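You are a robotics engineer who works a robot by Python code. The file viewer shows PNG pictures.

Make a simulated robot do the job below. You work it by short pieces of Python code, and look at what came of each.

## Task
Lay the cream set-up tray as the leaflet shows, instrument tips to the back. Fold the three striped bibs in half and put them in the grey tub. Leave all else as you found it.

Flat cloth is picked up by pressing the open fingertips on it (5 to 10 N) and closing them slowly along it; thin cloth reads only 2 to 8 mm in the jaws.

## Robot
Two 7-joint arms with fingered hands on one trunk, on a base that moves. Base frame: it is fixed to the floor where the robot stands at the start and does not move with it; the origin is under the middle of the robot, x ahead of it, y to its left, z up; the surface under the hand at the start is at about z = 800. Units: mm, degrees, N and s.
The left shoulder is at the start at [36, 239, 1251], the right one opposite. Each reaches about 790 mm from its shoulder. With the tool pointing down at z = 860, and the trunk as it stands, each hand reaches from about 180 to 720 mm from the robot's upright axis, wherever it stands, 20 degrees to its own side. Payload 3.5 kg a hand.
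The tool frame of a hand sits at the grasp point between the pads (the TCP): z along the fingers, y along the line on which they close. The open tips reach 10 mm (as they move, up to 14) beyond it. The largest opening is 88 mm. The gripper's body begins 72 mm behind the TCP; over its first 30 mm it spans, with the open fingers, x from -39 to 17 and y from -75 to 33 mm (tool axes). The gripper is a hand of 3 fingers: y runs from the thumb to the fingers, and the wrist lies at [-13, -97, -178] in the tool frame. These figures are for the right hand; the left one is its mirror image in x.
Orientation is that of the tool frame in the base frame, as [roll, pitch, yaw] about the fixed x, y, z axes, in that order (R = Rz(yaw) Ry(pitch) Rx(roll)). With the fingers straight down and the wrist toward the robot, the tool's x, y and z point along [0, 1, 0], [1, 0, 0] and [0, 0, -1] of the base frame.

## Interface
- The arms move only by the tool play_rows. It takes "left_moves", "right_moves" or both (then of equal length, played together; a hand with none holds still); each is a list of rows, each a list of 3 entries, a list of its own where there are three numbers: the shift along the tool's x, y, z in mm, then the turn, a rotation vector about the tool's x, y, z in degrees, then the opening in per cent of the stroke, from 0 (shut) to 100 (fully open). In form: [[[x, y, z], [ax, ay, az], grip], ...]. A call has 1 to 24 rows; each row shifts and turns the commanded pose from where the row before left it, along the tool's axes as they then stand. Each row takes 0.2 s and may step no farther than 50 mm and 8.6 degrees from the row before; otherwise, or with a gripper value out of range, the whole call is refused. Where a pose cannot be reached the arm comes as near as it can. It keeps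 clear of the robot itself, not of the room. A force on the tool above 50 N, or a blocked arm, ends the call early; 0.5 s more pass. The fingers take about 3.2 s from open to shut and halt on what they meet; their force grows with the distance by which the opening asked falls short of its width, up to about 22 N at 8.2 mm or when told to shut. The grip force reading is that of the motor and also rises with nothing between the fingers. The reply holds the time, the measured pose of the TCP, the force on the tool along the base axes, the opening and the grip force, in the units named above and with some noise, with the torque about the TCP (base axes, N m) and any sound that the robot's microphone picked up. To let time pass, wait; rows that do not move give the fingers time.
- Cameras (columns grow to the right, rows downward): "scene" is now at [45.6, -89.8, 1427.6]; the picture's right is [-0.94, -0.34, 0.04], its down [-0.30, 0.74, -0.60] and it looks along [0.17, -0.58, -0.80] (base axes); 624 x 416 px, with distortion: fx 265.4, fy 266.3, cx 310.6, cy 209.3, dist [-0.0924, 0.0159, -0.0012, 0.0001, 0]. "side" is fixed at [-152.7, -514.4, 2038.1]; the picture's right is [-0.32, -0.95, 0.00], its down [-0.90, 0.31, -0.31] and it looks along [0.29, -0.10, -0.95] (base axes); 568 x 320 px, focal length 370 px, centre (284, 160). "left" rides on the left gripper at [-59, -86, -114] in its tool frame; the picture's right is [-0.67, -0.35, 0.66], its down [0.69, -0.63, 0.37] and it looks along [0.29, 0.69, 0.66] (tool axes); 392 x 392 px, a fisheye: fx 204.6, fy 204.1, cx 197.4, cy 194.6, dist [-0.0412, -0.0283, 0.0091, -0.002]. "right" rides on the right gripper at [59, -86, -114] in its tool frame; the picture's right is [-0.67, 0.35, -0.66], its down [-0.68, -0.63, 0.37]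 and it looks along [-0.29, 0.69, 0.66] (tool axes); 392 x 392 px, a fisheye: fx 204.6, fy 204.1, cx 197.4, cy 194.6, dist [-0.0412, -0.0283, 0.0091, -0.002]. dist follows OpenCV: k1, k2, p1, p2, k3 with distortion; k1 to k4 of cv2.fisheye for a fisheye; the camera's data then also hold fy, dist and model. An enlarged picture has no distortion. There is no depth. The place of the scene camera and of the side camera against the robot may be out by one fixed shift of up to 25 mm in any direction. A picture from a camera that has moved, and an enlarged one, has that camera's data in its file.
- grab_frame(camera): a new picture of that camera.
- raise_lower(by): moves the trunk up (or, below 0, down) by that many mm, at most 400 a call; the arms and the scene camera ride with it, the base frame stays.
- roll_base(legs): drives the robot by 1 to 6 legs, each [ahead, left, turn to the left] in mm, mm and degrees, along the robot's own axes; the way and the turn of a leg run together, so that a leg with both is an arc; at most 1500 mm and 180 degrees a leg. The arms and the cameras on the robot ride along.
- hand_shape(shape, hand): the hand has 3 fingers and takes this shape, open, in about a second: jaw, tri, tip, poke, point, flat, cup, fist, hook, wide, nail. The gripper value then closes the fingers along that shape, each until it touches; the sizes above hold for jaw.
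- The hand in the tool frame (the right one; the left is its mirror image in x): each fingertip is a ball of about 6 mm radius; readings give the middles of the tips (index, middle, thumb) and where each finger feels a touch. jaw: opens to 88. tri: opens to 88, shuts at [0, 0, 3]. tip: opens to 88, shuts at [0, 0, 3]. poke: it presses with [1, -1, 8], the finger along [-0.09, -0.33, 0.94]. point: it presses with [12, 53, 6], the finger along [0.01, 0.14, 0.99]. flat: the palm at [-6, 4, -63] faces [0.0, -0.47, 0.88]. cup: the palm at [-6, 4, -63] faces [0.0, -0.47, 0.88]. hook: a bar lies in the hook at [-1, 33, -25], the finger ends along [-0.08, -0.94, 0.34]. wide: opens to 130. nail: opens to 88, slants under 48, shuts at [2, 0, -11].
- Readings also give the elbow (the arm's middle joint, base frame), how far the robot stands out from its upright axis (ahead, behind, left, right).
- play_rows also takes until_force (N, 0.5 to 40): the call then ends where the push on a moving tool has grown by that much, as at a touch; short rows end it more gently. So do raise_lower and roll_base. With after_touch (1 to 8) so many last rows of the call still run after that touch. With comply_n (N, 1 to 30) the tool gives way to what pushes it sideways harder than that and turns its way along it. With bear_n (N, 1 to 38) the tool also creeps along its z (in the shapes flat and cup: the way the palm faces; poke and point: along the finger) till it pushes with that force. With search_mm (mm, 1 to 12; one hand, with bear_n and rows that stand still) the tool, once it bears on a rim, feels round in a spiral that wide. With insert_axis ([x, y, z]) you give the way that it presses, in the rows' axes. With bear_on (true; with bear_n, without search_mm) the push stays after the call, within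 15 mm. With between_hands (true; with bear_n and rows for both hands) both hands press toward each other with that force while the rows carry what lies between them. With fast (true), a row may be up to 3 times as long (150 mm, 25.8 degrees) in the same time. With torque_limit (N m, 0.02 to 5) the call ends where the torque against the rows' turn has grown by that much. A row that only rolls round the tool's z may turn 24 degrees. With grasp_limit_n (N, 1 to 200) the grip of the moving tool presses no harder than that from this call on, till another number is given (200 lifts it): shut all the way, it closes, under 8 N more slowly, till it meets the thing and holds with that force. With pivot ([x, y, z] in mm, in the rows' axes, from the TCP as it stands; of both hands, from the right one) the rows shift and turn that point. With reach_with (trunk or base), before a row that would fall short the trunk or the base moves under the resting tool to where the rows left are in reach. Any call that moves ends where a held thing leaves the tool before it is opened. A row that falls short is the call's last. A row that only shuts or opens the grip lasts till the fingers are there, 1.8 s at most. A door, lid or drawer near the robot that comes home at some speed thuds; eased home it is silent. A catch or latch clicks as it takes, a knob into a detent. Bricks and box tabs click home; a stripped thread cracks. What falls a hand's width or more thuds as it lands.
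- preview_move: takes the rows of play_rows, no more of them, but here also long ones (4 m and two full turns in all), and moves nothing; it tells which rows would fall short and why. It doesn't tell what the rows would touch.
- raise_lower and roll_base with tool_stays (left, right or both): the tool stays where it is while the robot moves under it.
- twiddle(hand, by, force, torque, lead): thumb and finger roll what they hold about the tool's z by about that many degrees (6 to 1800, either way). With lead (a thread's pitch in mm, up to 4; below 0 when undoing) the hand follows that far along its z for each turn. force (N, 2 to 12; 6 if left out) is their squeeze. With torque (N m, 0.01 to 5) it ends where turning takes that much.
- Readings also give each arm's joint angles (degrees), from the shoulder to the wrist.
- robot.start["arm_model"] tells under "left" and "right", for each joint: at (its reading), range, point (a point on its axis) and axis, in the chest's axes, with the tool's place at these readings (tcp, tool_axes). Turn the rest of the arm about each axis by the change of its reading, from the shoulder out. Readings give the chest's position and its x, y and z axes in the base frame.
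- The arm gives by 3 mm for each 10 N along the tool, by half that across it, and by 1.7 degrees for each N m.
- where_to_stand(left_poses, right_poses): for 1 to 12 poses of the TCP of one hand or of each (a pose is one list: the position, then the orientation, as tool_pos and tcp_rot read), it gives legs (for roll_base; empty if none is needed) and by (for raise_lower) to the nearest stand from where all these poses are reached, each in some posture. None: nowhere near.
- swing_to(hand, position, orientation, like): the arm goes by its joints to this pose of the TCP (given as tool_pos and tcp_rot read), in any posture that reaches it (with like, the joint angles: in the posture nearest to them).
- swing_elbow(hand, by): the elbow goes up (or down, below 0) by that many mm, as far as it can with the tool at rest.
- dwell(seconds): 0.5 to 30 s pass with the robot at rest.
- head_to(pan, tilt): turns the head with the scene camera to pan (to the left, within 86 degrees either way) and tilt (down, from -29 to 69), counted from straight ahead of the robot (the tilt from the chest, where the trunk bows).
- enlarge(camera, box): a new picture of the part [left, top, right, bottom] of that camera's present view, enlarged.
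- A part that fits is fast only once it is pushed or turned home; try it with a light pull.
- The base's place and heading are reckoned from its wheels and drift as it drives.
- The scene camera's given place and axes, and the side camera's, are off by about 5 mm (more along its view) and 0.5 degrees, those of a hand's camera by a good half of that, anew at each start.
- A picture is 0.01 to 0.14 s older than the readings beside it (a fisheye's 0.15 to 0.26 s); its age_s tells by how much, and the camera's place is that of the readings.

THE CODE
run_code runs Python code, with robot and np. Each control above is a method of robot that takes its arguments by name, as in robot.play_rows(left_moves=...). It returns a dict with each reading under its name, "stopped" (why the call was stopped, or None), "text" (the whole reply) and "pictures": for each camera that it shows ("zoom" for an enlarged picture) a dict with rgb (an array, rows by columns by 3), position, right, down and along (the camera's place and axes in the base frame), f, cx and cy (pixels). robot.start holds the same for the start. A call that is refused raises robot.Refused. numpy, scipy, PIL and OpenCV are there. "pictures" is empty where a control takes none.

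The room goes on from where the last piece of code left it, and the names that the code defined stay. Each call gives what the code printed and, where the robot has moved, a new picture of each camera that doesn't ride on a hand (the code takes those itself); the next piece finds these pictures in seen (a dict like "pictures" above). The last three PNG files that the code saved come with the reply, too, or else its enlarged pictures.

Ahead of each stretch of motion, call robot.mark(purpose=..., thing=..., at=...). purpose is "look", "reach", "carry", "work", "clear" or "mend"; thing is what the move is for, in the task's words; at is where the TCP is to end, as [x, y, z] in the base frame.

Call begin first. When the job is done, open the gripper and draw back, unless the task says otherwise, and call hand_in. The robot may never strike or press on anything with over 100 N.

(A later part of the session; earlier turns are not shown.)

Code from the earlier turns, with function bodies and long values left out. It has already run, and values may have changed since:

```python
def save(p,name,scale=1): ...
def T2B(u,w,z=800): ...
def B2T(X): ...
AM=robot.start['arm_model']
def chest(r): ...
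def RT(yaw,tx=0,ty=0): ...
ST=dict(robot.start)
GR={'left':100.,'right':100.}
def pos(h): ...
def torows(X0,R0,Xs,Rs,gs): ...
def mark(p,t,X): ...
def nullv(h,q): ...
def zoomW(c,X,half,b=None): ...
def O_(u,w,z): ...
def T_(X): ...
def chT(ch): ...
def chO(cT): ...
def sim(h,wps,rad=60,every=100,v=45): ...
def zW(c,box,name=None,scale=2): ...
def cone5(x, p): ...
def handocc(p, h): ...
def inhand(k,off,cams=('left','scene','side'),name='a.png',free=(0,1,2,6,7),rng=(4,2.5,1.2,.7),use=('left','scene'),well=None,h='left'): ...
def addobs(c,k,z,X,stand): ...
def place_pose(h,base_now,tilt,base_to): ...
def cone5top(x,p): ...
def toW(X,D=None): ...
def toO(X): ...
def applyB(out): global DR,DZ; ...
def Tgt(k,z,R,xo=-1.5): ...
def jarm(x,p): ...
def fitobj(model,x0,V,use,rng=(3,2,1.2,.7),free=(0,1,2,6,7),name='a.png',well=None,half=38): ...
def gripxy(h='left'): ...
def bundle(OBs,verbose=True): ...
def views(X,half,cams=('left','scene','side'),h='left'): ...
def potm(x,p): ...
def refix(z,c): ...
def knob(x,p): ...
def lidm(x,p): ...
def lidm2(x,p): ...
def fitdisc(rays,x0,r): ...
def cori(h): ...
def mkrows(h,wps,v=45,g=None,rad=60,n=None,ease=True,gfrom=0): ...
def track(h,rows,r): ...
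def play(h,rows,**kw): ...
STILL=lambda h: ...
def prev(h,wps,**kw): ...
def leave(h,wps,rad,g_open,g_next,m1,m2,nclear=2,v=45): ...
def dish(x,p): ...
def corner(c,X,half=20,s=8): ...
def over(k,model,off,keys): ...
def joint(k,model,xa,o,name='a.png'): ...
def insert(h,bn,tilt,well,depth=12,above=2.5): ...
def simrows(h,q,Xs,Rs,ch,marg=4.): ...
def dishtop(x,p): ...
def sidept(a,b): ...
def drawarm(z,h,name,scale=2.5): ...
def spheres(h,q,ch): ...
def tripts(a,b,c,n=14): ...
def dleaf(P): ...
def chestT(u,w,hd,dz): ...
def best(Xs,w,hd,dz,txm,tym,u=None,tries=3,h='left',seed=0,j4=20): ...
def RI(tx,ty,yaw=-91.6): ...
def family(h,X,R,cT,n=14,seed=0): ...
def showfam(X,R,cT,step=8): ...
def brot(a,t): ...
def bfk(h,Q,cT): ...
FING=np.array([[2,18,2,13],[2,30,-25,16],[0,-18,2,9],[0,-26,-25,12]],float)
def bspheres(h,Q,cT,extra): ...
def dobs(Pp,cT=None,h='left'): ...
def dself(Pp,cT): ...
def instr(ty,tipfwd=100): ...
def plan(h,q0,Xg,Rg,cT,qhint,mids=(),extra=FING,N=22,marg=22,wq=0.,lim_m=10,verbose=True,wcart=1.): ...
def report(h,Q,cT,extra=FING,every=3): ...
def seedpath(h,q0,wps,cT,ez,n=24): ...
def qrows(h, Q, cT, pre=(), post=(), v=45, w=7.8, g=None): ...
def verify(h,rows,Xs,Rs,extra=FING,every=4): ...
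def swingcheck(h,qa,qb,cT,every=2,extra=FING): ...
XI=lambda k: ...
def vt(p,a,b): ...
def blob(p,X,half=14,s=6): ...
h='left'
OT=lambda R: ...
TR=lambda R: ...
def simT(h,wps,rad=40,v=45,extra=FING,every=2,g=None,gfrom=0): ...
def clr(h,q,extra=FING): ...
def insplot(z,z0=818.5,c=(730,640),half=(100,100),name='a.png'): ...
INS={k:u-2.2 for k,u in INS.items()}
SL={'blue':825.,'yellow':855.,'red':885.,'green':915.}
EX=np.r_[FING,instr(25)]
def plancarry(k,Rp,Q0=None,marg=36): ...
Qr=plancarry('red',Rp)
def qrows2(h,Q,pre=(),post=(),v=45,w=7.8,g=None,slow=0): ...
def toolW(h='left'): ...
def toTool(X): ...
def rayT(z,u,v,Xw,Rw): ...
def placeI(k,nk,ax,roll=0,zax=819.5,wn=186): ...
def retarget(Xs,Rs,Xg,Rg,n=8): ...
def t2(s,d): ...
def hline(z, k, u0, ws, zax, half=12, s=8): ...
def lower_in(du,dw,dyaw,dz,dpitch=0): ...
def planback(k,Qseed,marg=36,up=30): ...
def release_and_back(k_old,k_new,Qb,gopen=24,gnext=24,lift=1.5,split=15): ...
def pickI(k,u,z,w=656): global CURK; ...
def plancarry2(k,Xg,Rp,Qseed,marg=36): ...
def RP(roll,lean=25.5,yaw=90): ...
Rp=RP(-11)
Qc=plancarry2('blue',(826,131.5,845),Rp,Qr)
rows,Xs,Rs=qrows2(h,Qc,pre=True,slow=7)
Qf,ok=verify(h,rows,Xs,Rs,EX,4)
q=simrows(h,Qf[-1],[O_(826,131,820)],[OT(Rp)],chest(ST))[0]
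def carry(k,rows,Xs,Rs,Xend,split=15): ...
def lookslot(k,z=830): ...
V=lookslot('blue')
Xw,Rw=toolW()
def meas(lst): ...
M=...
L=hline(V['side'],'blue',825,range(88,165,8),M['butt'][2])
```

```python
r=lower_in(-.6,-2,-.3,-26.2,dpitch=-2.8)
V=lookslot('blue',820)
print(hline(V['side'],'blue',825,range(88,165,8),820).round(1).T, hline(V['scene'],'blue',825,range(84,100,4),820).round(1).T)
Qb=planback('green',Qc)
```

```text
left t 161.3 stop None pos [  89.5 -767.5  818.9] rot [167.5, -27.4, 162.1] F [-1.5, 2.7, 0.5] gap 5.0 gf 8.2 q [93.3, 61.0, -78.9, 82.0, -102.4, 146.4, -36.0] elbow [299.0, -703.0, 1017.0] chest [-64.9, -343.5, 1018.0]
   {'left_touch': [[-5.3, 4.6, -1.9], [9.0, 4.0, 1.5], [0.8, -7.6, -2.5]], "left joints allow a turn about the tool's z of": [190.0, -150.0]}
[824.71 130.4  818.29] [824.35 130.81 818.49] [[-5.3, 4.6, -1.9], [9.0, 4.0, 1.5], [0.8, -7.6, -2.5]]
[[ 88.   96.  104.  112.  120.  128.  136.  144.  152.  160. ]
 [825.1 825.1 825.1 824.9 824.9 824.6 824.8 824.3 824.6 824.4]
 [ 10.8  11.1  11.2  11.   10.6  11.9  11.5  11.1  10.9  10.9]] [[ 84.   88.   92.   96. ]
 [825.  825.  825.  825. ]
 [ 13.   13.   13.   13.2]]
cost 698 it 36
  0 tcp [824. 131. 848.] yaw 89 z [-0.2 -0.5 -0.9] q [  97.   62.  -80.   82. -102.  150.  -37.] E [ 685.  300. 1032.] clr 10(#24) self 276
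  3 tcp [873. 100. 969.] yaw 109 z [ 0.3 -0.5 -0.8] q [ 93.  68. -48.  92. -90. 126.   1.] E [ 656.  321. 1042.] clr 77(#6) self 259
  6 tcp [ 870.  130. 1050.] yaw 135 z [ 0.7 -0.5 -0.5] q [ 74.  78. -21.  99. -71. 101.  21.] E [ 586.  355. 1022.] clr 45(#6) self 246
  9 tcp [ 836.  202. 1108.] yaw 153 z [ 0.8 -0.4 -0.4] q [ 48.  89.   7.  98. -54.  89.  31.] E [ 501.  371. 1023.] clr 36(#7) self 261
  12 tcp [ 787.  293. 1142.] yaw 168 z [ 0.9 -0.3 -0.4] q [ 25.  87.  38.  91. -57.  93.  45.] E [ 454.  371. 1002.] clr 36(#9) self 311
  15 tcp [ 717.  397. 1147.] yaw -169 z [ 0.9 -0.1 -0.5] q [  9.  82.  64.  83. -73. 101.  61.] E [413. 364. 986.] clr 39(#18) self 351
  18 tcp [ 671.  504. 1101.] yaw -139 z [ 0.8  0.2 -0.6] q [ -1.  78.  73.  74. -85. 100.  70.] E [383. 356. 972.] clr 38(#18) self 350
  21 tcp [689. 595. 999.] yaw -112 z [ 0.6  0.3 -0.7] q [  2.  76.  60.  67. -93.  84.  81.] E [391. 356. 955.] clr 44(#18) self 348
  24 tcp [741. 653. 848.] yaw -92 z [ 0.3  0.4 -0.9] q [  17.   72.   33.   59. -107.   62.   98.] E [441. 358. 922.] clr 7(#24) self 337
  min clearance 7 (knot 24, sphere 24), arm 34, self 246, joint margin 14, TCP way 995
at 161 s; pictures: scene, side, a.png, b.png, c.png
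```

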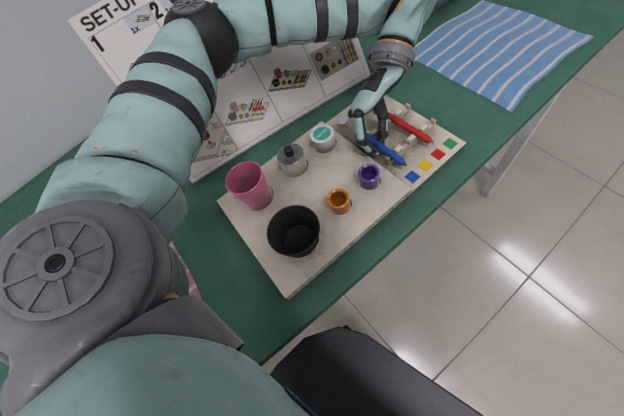

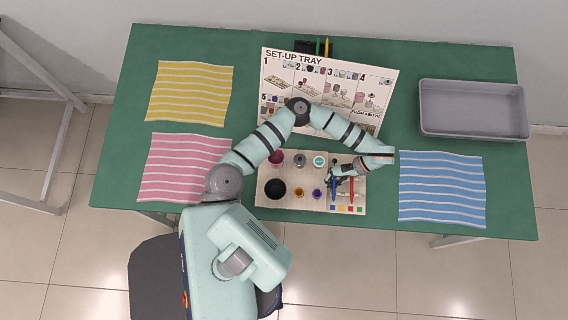

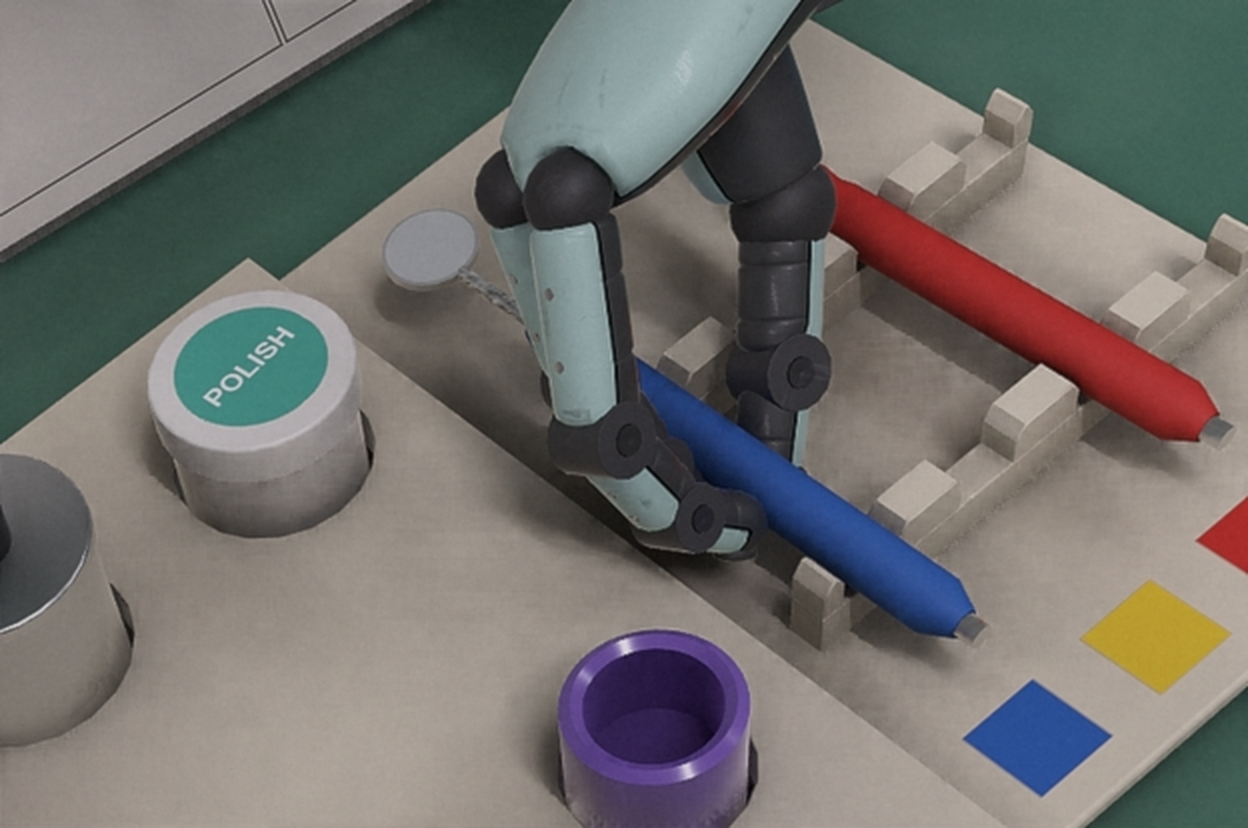

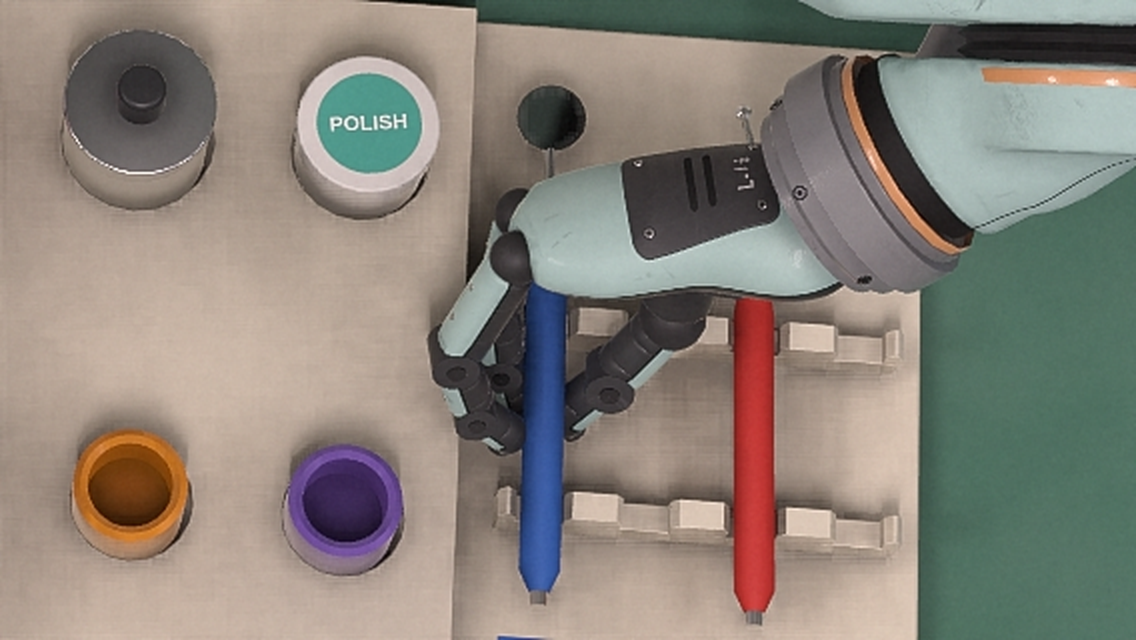

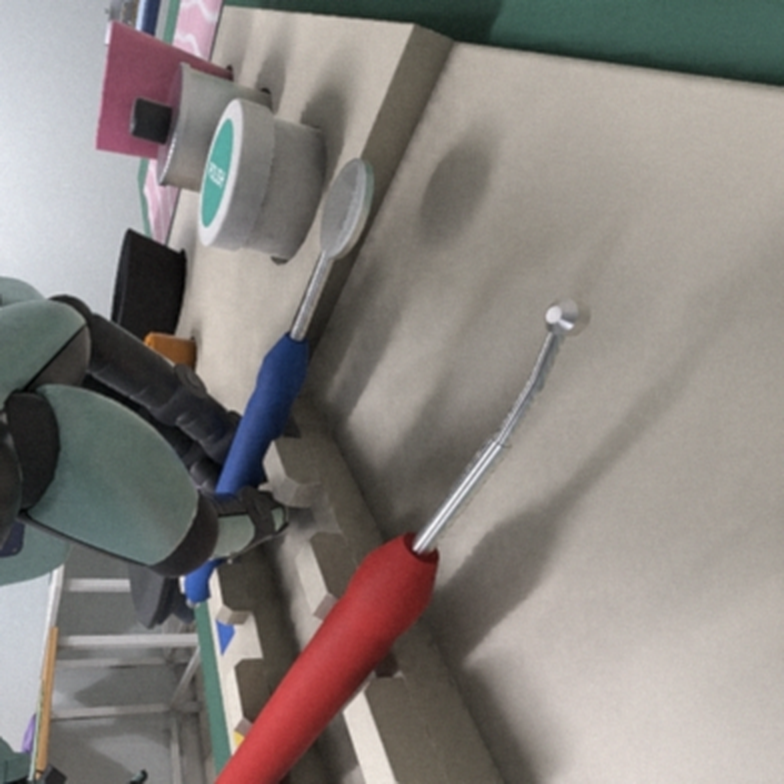

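```python
rows,Xs,Rs=qrows2(h,Qb,pre=True,g=24,slow=8)
Qf,ok=verify(h,rows,Xs,Rs,FING,3)
q=simrows(h,Qf[-1],[O_(INS['green'],656,821)],[OT(RI(-18,25))],chest(ST))[0]; print(q.round(),clr(h,q))
# sensitivity to elbow drift
for d in(-8,8):
    q0=np.array(ST[h+'_joint angles']); v=nullv(h,q0)
    Qd=np.array([simrows(h,qq+nullv(h,qq)*d*np.sign(nullv(h,qq)[2]),[x],[R],chest(ST))[0] for qq,x,R in zip(Qf,Xs,Rs)])
    Pp,rad,_,_,_,_=bspheres(h,Qd,chT(chest(ST)),FING); print(d,(dobs(Pp)-rad)[:,:15].min(1).round())
```

```text
31 rows
  0 tcp [824. 131. 826.] yaw 89 z [-0.2 -0.5 -0.9] q [  94.   61.  -79.   82. -102.  147.  -36.] E [ 686.  299. 1019.] clr -12(#24) self 276
  3 tcp [850. 113. 905.] yaw 96 z [ 0.  -0.5 -0.9] q [ 97.  64. -66.  87. -98. 142. -21.] E [ 676.  307. 1043.] clr 67(#22) self 277
  6 tcp [875. 100. 980.] yaw 112 z [ 0.4 -0.5 -0.8] q [ 91.  69. -44.  93. -89. 124.   4.] E [ 650.  325. 1039.] clr 73(#6) self 257
  9 tcp [ 874.  121. 1040.] yaw 131 z [ 0.6 -0.5 -0.5] q [ 77.  76. -24.  98. -74. 105.  19.] E [ 599.  350. 1022.] clr 48(#6) self 246
  12 tcp [ 845.  184. 1097.] yaw 149 z [ 0.8 -0.5 -0.4] q [ 54.  87.  -0.  99. -56.  90.  29.] E [ 517.  370. 1022.] clr 37(#7) self 255
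  15 tcp [ 794.  282. 1140.] yaw 166 z [ 0.9 -0.3 -0.4] q [ 24.  89.  35.  92. -53.  91.  42.] E [ 453.  370. 1012.] clr 40(#9) self 304
  18 tcp [ 727.  382. 1149.] yaw -173 z [ 0.9 -0.1 -0.5] q [  8.  84.  61.  84. -68.  99.  58.] E [413. 365. 992.] clr 41(#18) self 351
  21 tcp [ 680.  473. 1122.] yaw -148 z [ 0.8  0.1 -0.6] q [ -2.  80.  73.  76. -80. 101.  68.] E [384. 357. 982.] clr 38(#18) self 351
  24 tcp [ 675.  566. 1041.] yaw -121 z [ 0.7  0.3 -0.7] q [ -3.  77.  67.  69. -88.  89.  76.] E [378. 353. 965.] clr 37(#18) self 349
  27 tcp [715. 628. 932.] yaw -101 z [ 0.4  0.4 -0.8] q [  6.  77.  46.  63. -95.  71.  89.] E [406. 358. 950.] clr 47(#12) self 347
  30 tcp [741. 653. 848.] yaw -92 z [ 0.3  0.4 -0.9] q [  15.   74.   30.   58. -102.   59.   98.] E [436. 359. 930.] clr 7(#24) self 339
  min clearance -12 (knot 0, sphere 24), arm 37, self 246, joint margin 15, TCP way 1017
  preview: in reach
[  18.   72.   28.   56. -101.   58.   95.] [136. 134. 126. 112.  97.  81.  68.  53.  42.  37.  43.  57.  75.  76.  84.  34.  50.  65.  31.  65.  32.  15. -12.  12. -20.  -2.]
-8 [77. 81. 89. 93. 91. 85. 78. 69. 61. 53. 47. 45. 45. 50. 34. 35. 32. 34. 44. 55. 66. 74. 79. 77. 71. 58. 49. 46. 43. 38. 37.]
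8 [66. 70. 78. 82. 80. 75. 68. 60. 51. 43. 36. 32. 30. 30. 52. 46. 42. 46. 54. 65. 76. 82. 83. 79. 68. 57. 48. 46. 41. 37. 35.]
at 161 s; pictures: scene, side
```

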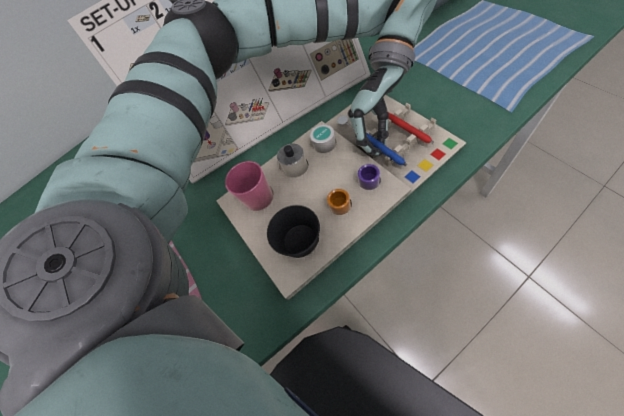

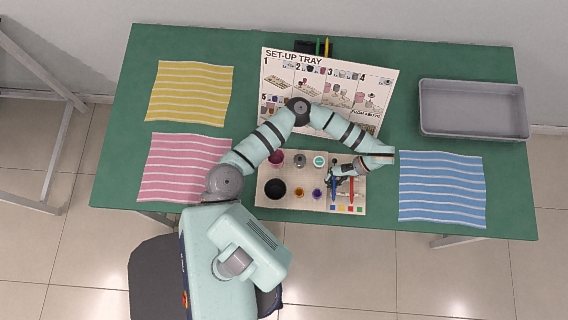

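```python
r=release_and_back('blue','green',Qb,gopen=23,gnext=23,lift=0,split=15)
zl=zoomW('left',T2B(765,625,820),(36,45,5)); save(zl,'b.png',2); insplot(zl)
save(zoomW('scene',T2B(870,150,815),(70,90,10)),'c.png',2)
print(hline(zl,'green',745,[612,620,645,655,665],818.5,half=16),hline(zl,'yellow',779,[612,620,645,655,665],818.5,half=16))
```

```text
left t 162.8 stop None pos [  89.5 -767.9  819.6] rot [167.6, -27.4, 162.1] F [-1.1, 1.6, 2.2] gap 21.1 gf 0.1 q [93.5, 61.0, -78.9, 81.9, -102.5, 146.5, -36.1] elbow [299.0, -703.0, 1018.0] chest [-64.9, -343.6, 1018.0]
   {'left_mean force': [-1.55, 2.48, 0.91], 'left_touch': [[-7.9, 19.5, 5.2], None, [-3.0, -20.8, 10.0]], 'right_mean force': [-0.1, -0.57, 0.12], "left joints allow a turn about the tool's z of": [190.0, -150.0]}
left t 166.3 stop None pos [ 200.9 -803.1 1129.4] rot [157.7, -66.8, -112.1] F [0.0, 2.0, 2.6] gap 17.6 gf 0.0 q [32.4, 90.0, 23.4, 94.1, -50.9, 89.5, 36.8] elbow [448.0, -532.0, 1023.0] chest [-63.6, -342.2, 1019.1]
   {"left joints allow a turn about the tool's z of": [360.0, -120.0]}
16 rows
  min clearance 7 (knot 15, sphere 24), arm 37, self 305, joint margin 52, TCP way 577
  preview: in reach
left t 170.6 stop None pos [ 602.  -896.2  849.4] rot [159.8, -23.7, -16.3] F [1.1, 0.1, -1.0] gap 17.6 gf 0.1 q [15.4, 74.2, 30.2, 58.1, -101.2, 59.3, 98.1] elbow [450.0, -498.0, 932.0] chest [-63.5, -342.9, 1017.6]
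   {"left joints allow a turn about the tool's z of": [30.0, -50.0]}
[742.84 652.89 848.99]
[[612.   745.12  19.  ]
 [620.   745.44  19.12]
 [645.   746.38  19.  ]
 [655.   747.    18.75]
 [665.   747.19  18.38]] [[612.   780.06  23.88]
 [620.   779.38  24.5 ]
 [645.   780.88  24.5 ]
 [655.   781.19  24.38]
 [665.   781.5   24.25]]
at 171 s; pictures: scene, side, b.png, a.png, c.png
```

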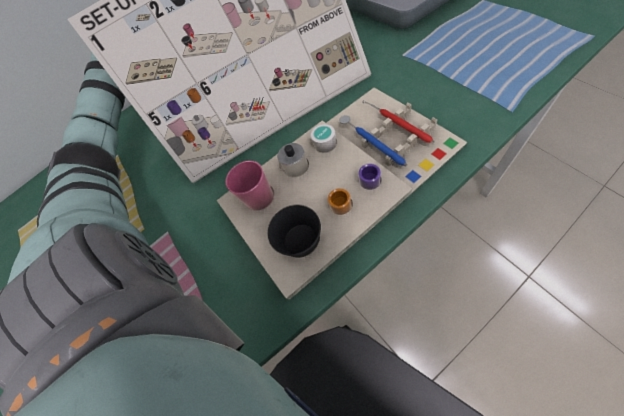

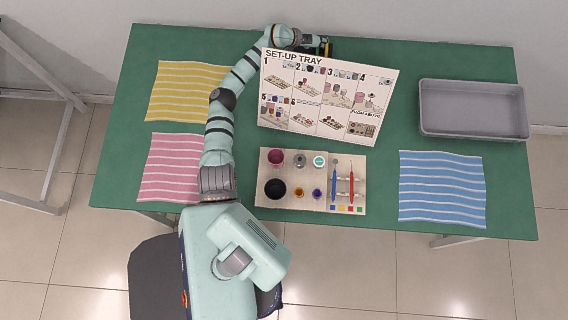

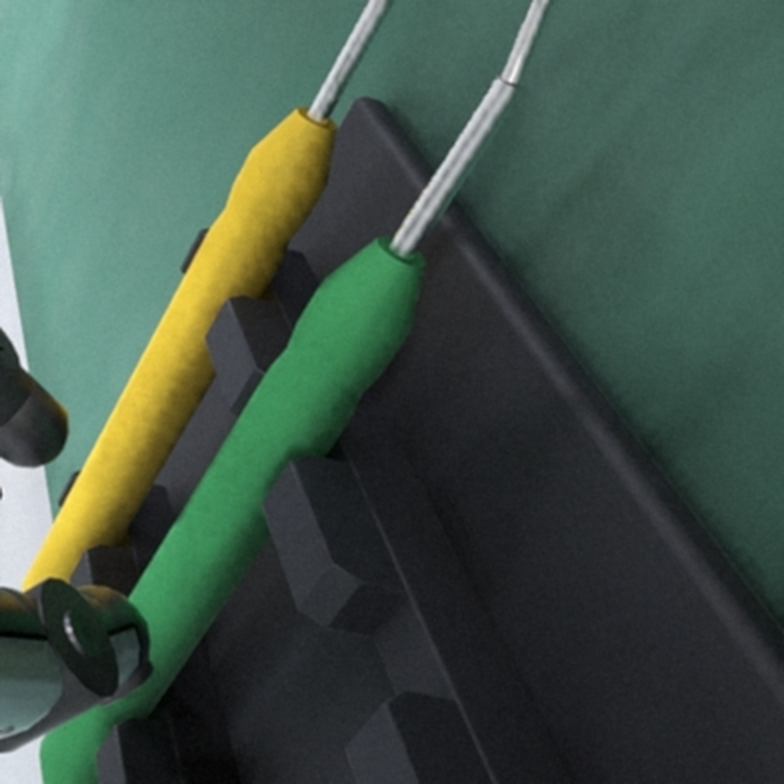

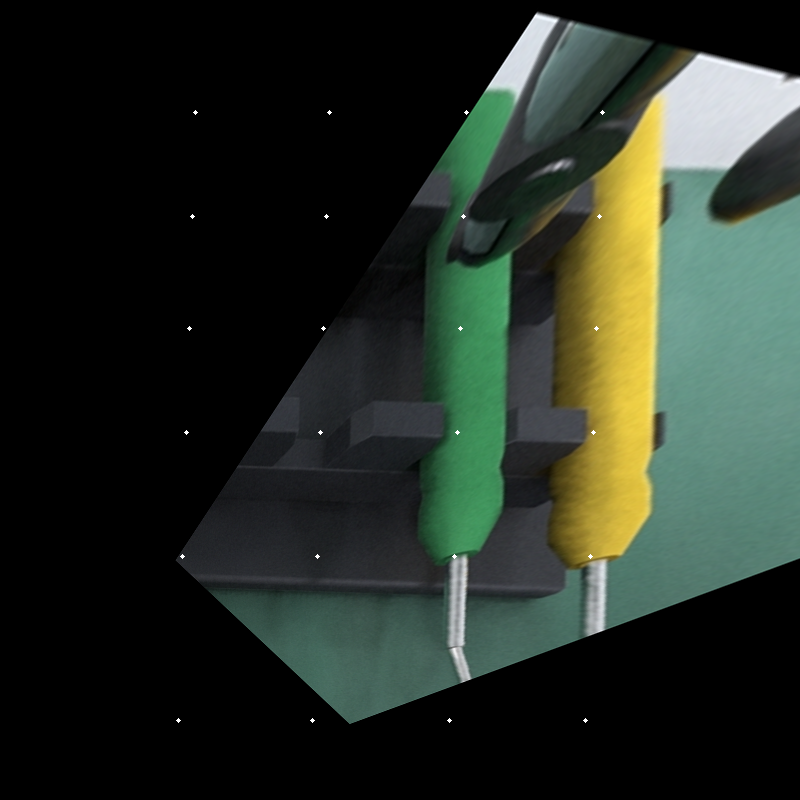

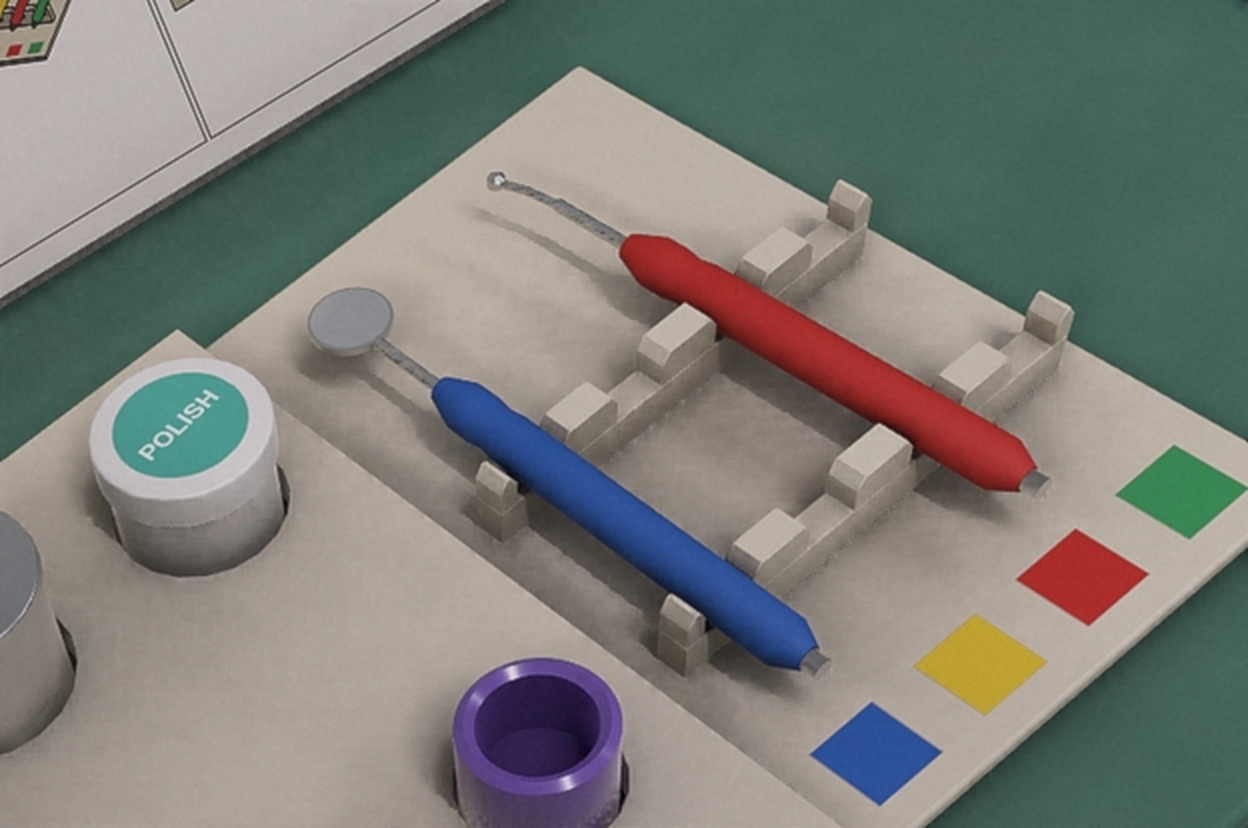

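```python
GR[h]=25
r=pickI('green',745.6,820.7)
zl=zW('left',[130,90,340,300],'b.png',2)
Rp=RP(-19)
Qc=plancarry2('green',(916,131.5,846),Rp,Qb[::-1])
rows,Xs,Rs=qrows2(h,Qc,pre=True,slow=7)
Qf,ok=verify(h,rows,Xs,Rs,EX,0)
q=simrows(h,Qf[-1],[O_(916,131,820)],[OT(Rp)],chest(ST))[0]; print(q.round(),clr(h,q))
```

```text
left t 172.3 stop None pos [ 603.3 -899.5  821.9] rot [160.1, -23.9, -16.4] F [0.6, 0.8, 2.0] gap 18.2 gf 0.0 q [18.7, 70.9, 29.0, 55.2, -103.0, 58.8, 94.5] elbow [443.0, -506.0, 917.0] chest [-64.0, -341.8, 1018.6]
   {'left_touch': [None, None, [-2.2, -19.7, 9.4]], "left joints allow a turn about the tool's z of": [30.0, -50.0]}
[745.38 655.38 821.49]
left t 173.6 stop None pos [ 603.9 -899.9  820.5] rot [160.3, -23.8, -16.5] F [1.1, 0.0, 0.5] gap 5.1 gf 8.4 q [18.6, 70.8, 29.1, 55.2, -102.9, 58.8, 94.4] elbow [442.0, -506.0, 916.0] chest [-63.5, -342.5, 1018.5]
   {'left_mean force': [0.68, 0.18, 1.39], 'left_touch': [[-4.0, 3.5, -0.5], [10.2, 5.6, 0.5], [0.8, -6.2, -0.5]], 'right_mean force': [0.03, -0.29, -0.5], "left joints allow a turn about the tool's z of": [30.0, -50.0]}
[[-5.1, 6.2, 3.5], [9.4, 9.8, 3.8], [1.4, -8.9, 1.8]] [[-4.0, 3.5, -0.5], [10.2, 5.6, 0.5], [0.8, -6.2, -0.5]] [745.51 656.09 820.09]
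cost 12281 it 15
  0 tcp [744. 655. 846.] yaw -92 z [ 0.3  0.4 -0.9] q [  17.   73.   30.   58. -103.   60.   98.] E [441. 360. 927.] clr 5(#24) self 338
  3 tcp [ 695.  621. 1071.] yaw -111 z [ 0.6  0.4 -0.6] q [  6.  82.  61.  61. -93.  78.  84.] E [405. 364. 985.] clr 36(#18) self 351
  6 tcp [ 700.  494. 1169.] yaw -149 z [ 0.9  0.2 -0.4] q [  8.  84.  69.  72. -82.  94.  68.] E [408. 365. 997.] clr 47(#18) self 351
  9 tcp [ 764.  336. 1161.] yaw 175 z [ 0.9 -0.2 -0.4] q [ 21.  85.  47.  87. -62.  96.  50.] E [442. 370. 998.] clr 36(#10) self 336
  12 tcp [ 823.  224. 1123.] yaw 156 z [ 0.8 -0.4 -0.4] q [ 41.  89.  15.  97. -53.  89.  35.] E [ 485.  372. 1022.] clr 38(#7) self 268
  15 tcp [ 855.  153. 1076.] yaw 141 z [ 0.7 -0.5 -0.4] q [ 66.  82. -11. 100. -63.  95.  25.] E [ 552.  365. 1021.] clr 39(#6) self 245
  18 tcp [ 862.  103. 1033.] yaw 123 z [ 0.6 -0.5 -0.6] q [ 85.  74. -31.  99. -79. 112.  16.] E [ 618.  342. 1037.] clr 60(#6) self 231
  21 tcp [869.  83. 980.] yaw 101 z [ 0.2 -0.3 -0.9] q [ 108.   61.  -63.   89. -101.  141.   -3.] E [ 691.  285. 1089.] clr 127(#6) self 241
  24 tcp [910. 130. 846.] yaw 91 z [-0.2 -0.4 -0.9] q [ 120.   30. -147.   40.  -94.  181. -100.] E [ 776.  156. 1074.] clr 6(#24) self 207
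  min clearance 5 (knot 0, sphere 24), arm 36, self 207, joint margin -17, TCP way 1074
37 rows
  min clearance -14 (knot 0, sphere 24), arm 36, self 188, joint margin -14, TCP way 1094
  preview: ['row 24 (row 24: joint 3, 6 at its end (1 is at the shoulder); short by 11.0 mm and 3.0 degrees; the last pose is in reach with the trunk moved by -50.0 mm; with reach_with the robot looks for a place from which the rows are in reach)']
[ 115.   27. -148.   31.  -88.  176.  -96.] [143. 137. 138. 140. 149. 164. 153. 179. 178. 165. 153. 144. 139. 131. 116.  43.  82. 102.  67. 101.  32.  40. -13.  10.   4.  18.]
at 174 s; pictures: scene, side, b.png
```

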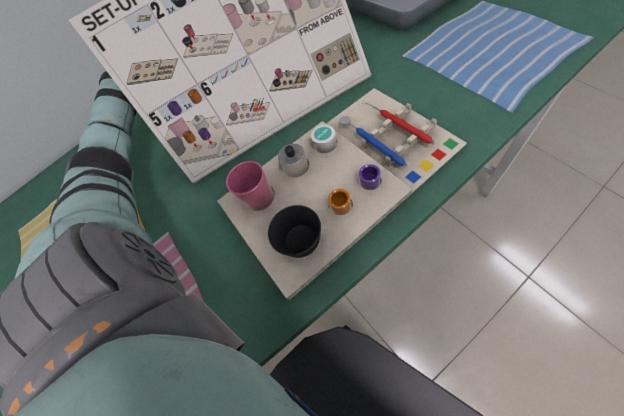

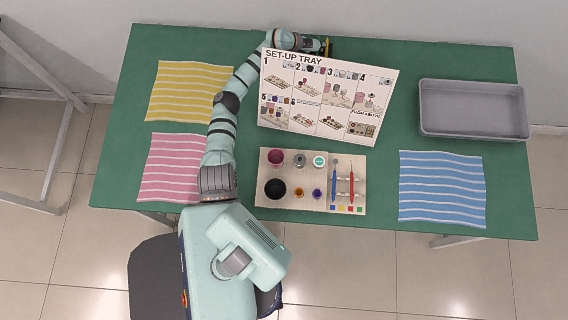

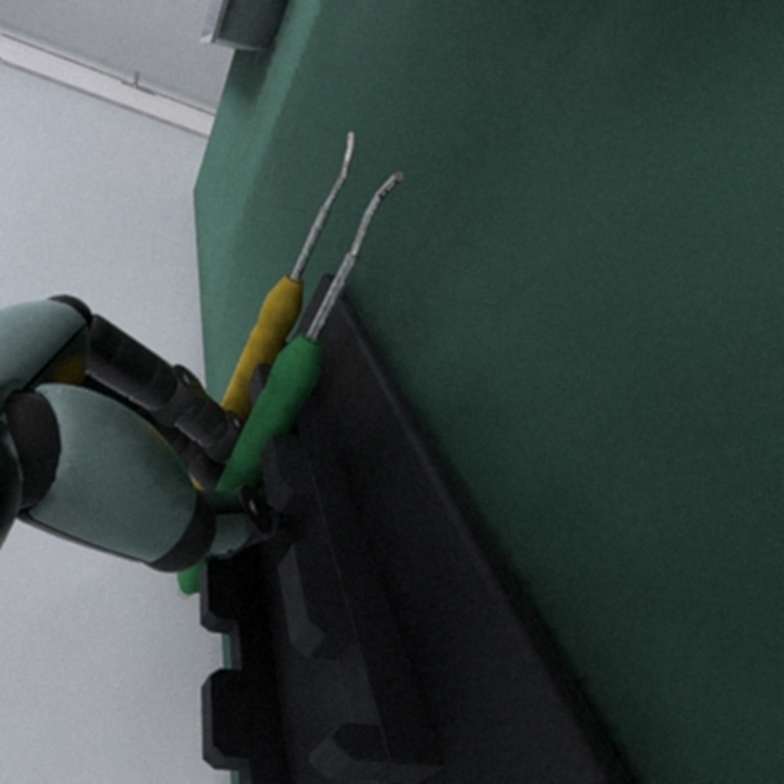

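```python
cT=chT(chest(ST)); lim=AM[h]['lim']
def family(X,R,q0,cT,h='left',n=60,step=3):
    q=simrows(h,q0,[np.array(X,float)]*3,[R]*3,cT,0)[-1]; out=[q]
    for sg in(1,-1):
        qq=q.copy(); v=nullv(h,qq)*sg; side=[]
        for i in range(n):
            v2=nullv(h,qq); v=v2*np.sign(v2@v); qq=simrows(h,qq+v*step,[np.array(X,float)],[R],cT,0)[0]; side.append(qq)
        out=out+side if sg==1 else side[::-1]+out
    Q=np.array(out); Xf,Rf,_,_=bfk(h,Q,cT); return Q[np.linalg.norm(Xf-X,axis=1)<1]
for u in(916,856):
  for roll in(-4,-6,-8,-10,-12,-14):
    for z in(846,821):
        F=family((u,131,z),RP(roll,26.5),[93,57,-72,74,-112,148,-38],cT)
        m=np.minimum(F-lim[:,0],lim[:,1]-F).min(1); Pp,rad,_,_,_,_=bspheres(h,F,cT,FING); c=(dobs(Pp)-rad)[:,:15].min(1)
        i=np.argmax(np.minimum(m,c-20)); j=np.argmin(np.abs(F[:,2]+78))
        print(u,roll,z,'best',F[i].round(),m[i].round(),c[i].round(),'| J3=-78:',F[j].round(),m[j].round())
```

```text
916 -4 846 best [ 119.   43. -122.   54.  -76.  139.  -55.] 25.0 132.0 | J3=-78: [ 101.   46.  -78.   54. -132.  172.  -68.] -8.0
916 -4 821 best [ 115.   43. -118.   53.  -78.  137.  -53.] 27.0 121.0 | J3=-78: [  98.   45.  -78.   53. -159.  197.  -94.] -33.0
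916 -6 846 best [ 119.   41. -127.   51.  -75.  143.  -61.] 20.0 132.0 | J3=-78: [ 103.   45.  -84.   51. -137.  181.  -79.] -17.0
916 -6 821 best [ 115.   41. -122.   50.  -77.  141.  -58.] 23.0 121.0 | J3=-78: [  98.   44.  -79.   50. -142.  180.  -78.] -16.0
916 -8 846 best [ 120.   38. -131.   48.  -76.  149.  -67.] 15.0 132.0 | J3=-78: [ 106.   43.  -93.   48. -131.  180.  -81.] -16.0
916 -8 821 best [ 116.   38. -128.   47.  -76.  145.  -64.] 19.0 121.0 | J3=-78: [ 102.   42.  -87.   47. -137.  181.  -82.] -17.0
916 -10 846 best [ 120.   35. -138.   44.  -76.  155.  -75.] 9.0 132.0 | J3=-78: [ 110.   41. -105.   45. -123.  181.  -86.] -17.0
916 -10 821 best [ 116.   35. -133.   43.  -77.  152.  -71.] 12.0 117.0 | J3=-78: [ 105.   40.  -97.   43. -129.  180.  -84.] -16.0
916 -12 846 best [ 121.   30. -149.   40.  -77.  166.  -89.] -2.0 132.0 | J3=-78: [ 115.   36. -124.   41. -109.  180.  -92.] -16.0
916 -12 821 best [ 117.   31. -143.   39.  -77.  160.  -82.] 4.0 113.0 | J3=-78: [ 109.   37. -113.   39. -118.  180.  -91.] -16.0
Traceback (most recent call last):
  File "code128", line 15, in <module>
    i=np.argmax(np.minimum(m,c-20)); j=np.argmin(np.abs(F[:,2]+78))
ValueError: attempt to get argmax of an empty sequence
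at 174 s; pictures: none, as the robot has not moved
```

```python
Rp=RP(-7,26)
Qs=Qc.copy(); qe=np.array([118,41,-122,50,-80,146,-60.])
Qs[-4:]=[Qs[-5]+(qe-Qs[-5])*t for t in(.25,.5,.75,1)]
Qc2=plancarry2('green',(916,131.5,846),Rp,Qs)
rows,Xs,Rs=qrows2(h,Qc2,pre=True,slow=7)
Qf,ok=verify(h,rows,Xs,Rs,EX,3)
q=simrows(h,Qf[-1],[O_(916,131,820)],[OT(Rp)],chest(ST))[0]; print(q.round(),clr(h,q))
```

```text
cost 1692 it 13
  0 tcp [744. 655. 846.] yaw -92 z [ 0.3  0.4 -0.9] q [  17.   73.   30.   58. -103.   60.   98.] E [441. 360. 927.] clr 5(#24) self 338
  3 tcp [ 729.  626. 1018.] yaw -105 z [ 0.6  0.3 -0.8] q [ 17.  85.  44.  51. -90.  81.  84.] E [437. 370. 992.] clr 37(#11) self 348
  6 tcp [ 757.  571. 1128.] yaw -126 z [ 0.7  0.3 -0.7] q [ 28.  94.  36.  50. -83.  89.  73.] E [ 455.  369. 1044.] clr 40(#31) self 343
  9 tcp [ 815.  476. 1160.] yaw -150 z [ 0.8  0.1 -0.6] q [ 46.  96.  16.  60. -75.  92.  64.] E [ 477.  368. 1060.] clr 40(#9) self 336
  12 tcp [ 875.  363. 1147.] yaw -172 z [ 0.8 -0.  -0.6] q [ 69.  89.  -4.  71. -78.  97.  55.] E [ 527.  367. 1055.] clr 38(#7) self 325
  15 tcp [ 925.  254. 1109.] yaw 168 z [ 0.7 -0.1 -0.7] q [ 90.  77. -25.  74. -91. 111.  43.] E [ 605.  345. 1063.] clr 62(#7) self 302
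  18 tcp [ 947.  171. 1052.] yaw 142 z [ 0.5 -0.2 -0.8] q [ 105.   65.  -48.   71. -102.  128.   21.] E [ 671.  302. 1087.] clr 111(#7) self 274
  21 tcp [943. 133. 973.] yaw 112 z [ 0.3 -0.2 -0.9] q [ 113.   55.  -73.   63. -108.  145.  -15.] E [ 716.  257. 1097.] clr 132(#22) self 252
  24 tcp [916. 131. 846.] yaw 90 z [-0.1 -0.4 -0.9] q [ 109.   44. -100.   50. -107.  159.  -63.] E [ 751.  220. 1053.] clr 10(#24) self 237
  min clearance 5 (knot 0, sphere 24), arm 36, self 237, joint margin 5, TCP way 999
31 rows
  0 tcp [746. 656. 827.] yaw -92 z [ 0.3  0.4 -0.9] q [  18.   71.   29.   56. -103.   59.   96.] E [445. 358. 917.] clr -14(#24) self 335
  3 tcp [737. 641. 925.] yaw -97 z [ 0.4  0.3 -0.8] q [ 16.  79.  37.  56. -96.  71.  91.] E [435. 366. 957.] clr 36(#10) self 345
  6 tcp [ 731.  615. 1056.] yaw -110 z [ 0.6  0.3 -0.7] q [ 19.  88.  44.  49. -88.  84.  81.] E [ 441.  370. 1010.] clr 37(#10) self 348
  9 tcp [ 777.  540. 1147.] yaw -135 z [ 0.7  0.2 -0.6] q [ 33.  96.  30.  52. -79.  90.  70.] E [ 460.  368. 1054.] clr 41(#9) self 341
  12 tcp [ 837.  435. 1159.] yaw -158 z [ 0.8  0.1 -0.6] q [ 54.  96.   7.  64. -72.  92.  60.] E [ 487.  368. 1063.] clr 41(#8) self 334
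  15 tcp [ 893.  327. 1138.] yaw -178 z [ 0.8 -0.1 -0.6] q [ 76.  87. -13.  73. -80. 100.  51.] E [ 548.  363. 1058.] clr 44(#7) self 319
  18 tcp [ 931.  237. 1101.] yaw 164 z [ 0.7 -0.1 -0.7] q [ 93.  76. -30.  74. -91. 112.  40.] E [ 615.  340. 1069.] clr 70(#7) self 298
  21 tcp [ 947.  175. 1057.] yaw 144 z [ 0.6 -0.2 -0.8] q [ 105.   67.  -47.   71. -101.  126.   23.] E [ 667.  306. 1087.] clr 108(#7) self 276
  24 tcp [ 947.  140. 1001.] yaw 121 z [ 0.4 -0.2 -0.9] q [ 112.   58.  -65.   66. -106.  140.   -2.] E [ 703.  271. 1098.] clr 136(#2) self 258
  27 tcp [935. 129. 924.] yaw 101 z [ 0.1 -0.3 -0.9] q [ 113.   51.  -85.   58. -108.  152.  -36.] E [ 732.  240. 1087.] clr 85(#22) self 244
  30 tcp [916. 131. 846.] yaw 90 z [-0.1 -0.4 -0.9] q [ 109.   44. -100.   50. -107.  159.  -63.] E [ 751.  220. 1053.] clr 10(#24) self 237
  min clearance -14 (knot 0, sphere 24), arm 36, self 237, joint margin 5, TCP way 1019
  preview: in reach
[ 106.   43.  -98.   49. -107.  156.  -61.] [140. 132. 120. 117. 120. 131. 132. 131. 131. 128. 125. 123. 121. 119. 122.  39.  76. 106.  70. 106.  30.  32. -16.   7.  -5.   9.]
at 174 s; pictures: scene, side
```

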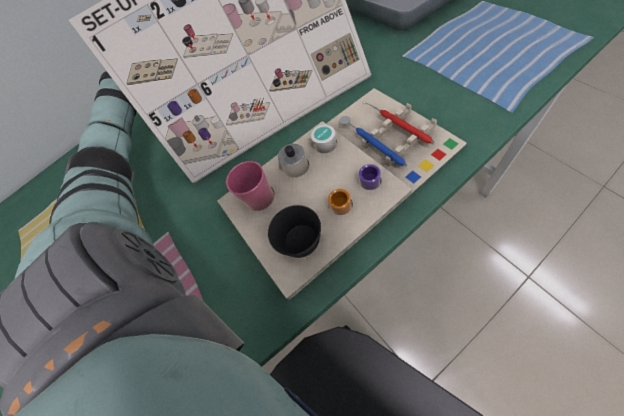

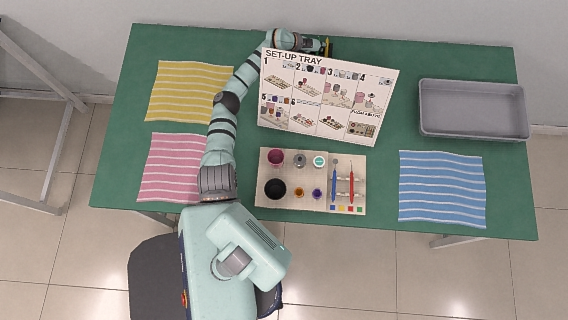

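```python
r=carry('green',rows,Xs,Rs,(916,131,820),split=14)
V=lookslot('green')
```

```text
left t 176.9 stop None pos [ 322.4 -902.2 1156.4] rot [154.2, -50.1, -77.7] F [0.5, 0.9, 1.2] gap 5.1 gf 7.8 q [62.0, 93.2, 1.0, 67.4, -75.0, 94.8, 57.3] elbow [429.0, -565.0, 1061.0] chest [-64.2, -343.4, 1017.8]
   {'left_touch': [[-5.3, 4.4, -1.4], [10.6, 6.1, 1.6], [0.0, -6.2, -1.4]], "left joints allow a turn about the tool's z of": [270.0, -70.0]}
17 rows
  min clearance 10 (knot 16, sphere 24), arm 39, self 238, joint margin 5, TCP way 448
  preview: in reach
left t 181.4 stop None pos [  54.8 -851.5  846.1] rot [172.1, -26.0, 160.5] F [-2.3, 2.7, -1.0] gap 4.2 gf 8.1 q [111.0, 44.8, -104.1, 51.1, -100.6, 155.6, -61.4] elbow [200.0, -732.0, 1062.0] chest [-65.0, -343.3, 1018.8]
   {'left_touch': [[-4.9, 3.3, -0.4], [9.5, 6.0, 0.7], [0.9, -6.0, -1.2]], "left joints allow a turn about the tool's z of": [190.0, -160.0]}
[915.24 131.64 845.69] [[-5.8, 5.2, 2.7], [9.4, 9.8, 3.8], [1.4, -8.9, 1.8]]
at 181 s; pictures: scene, side, a.png, b.png, c.png
```

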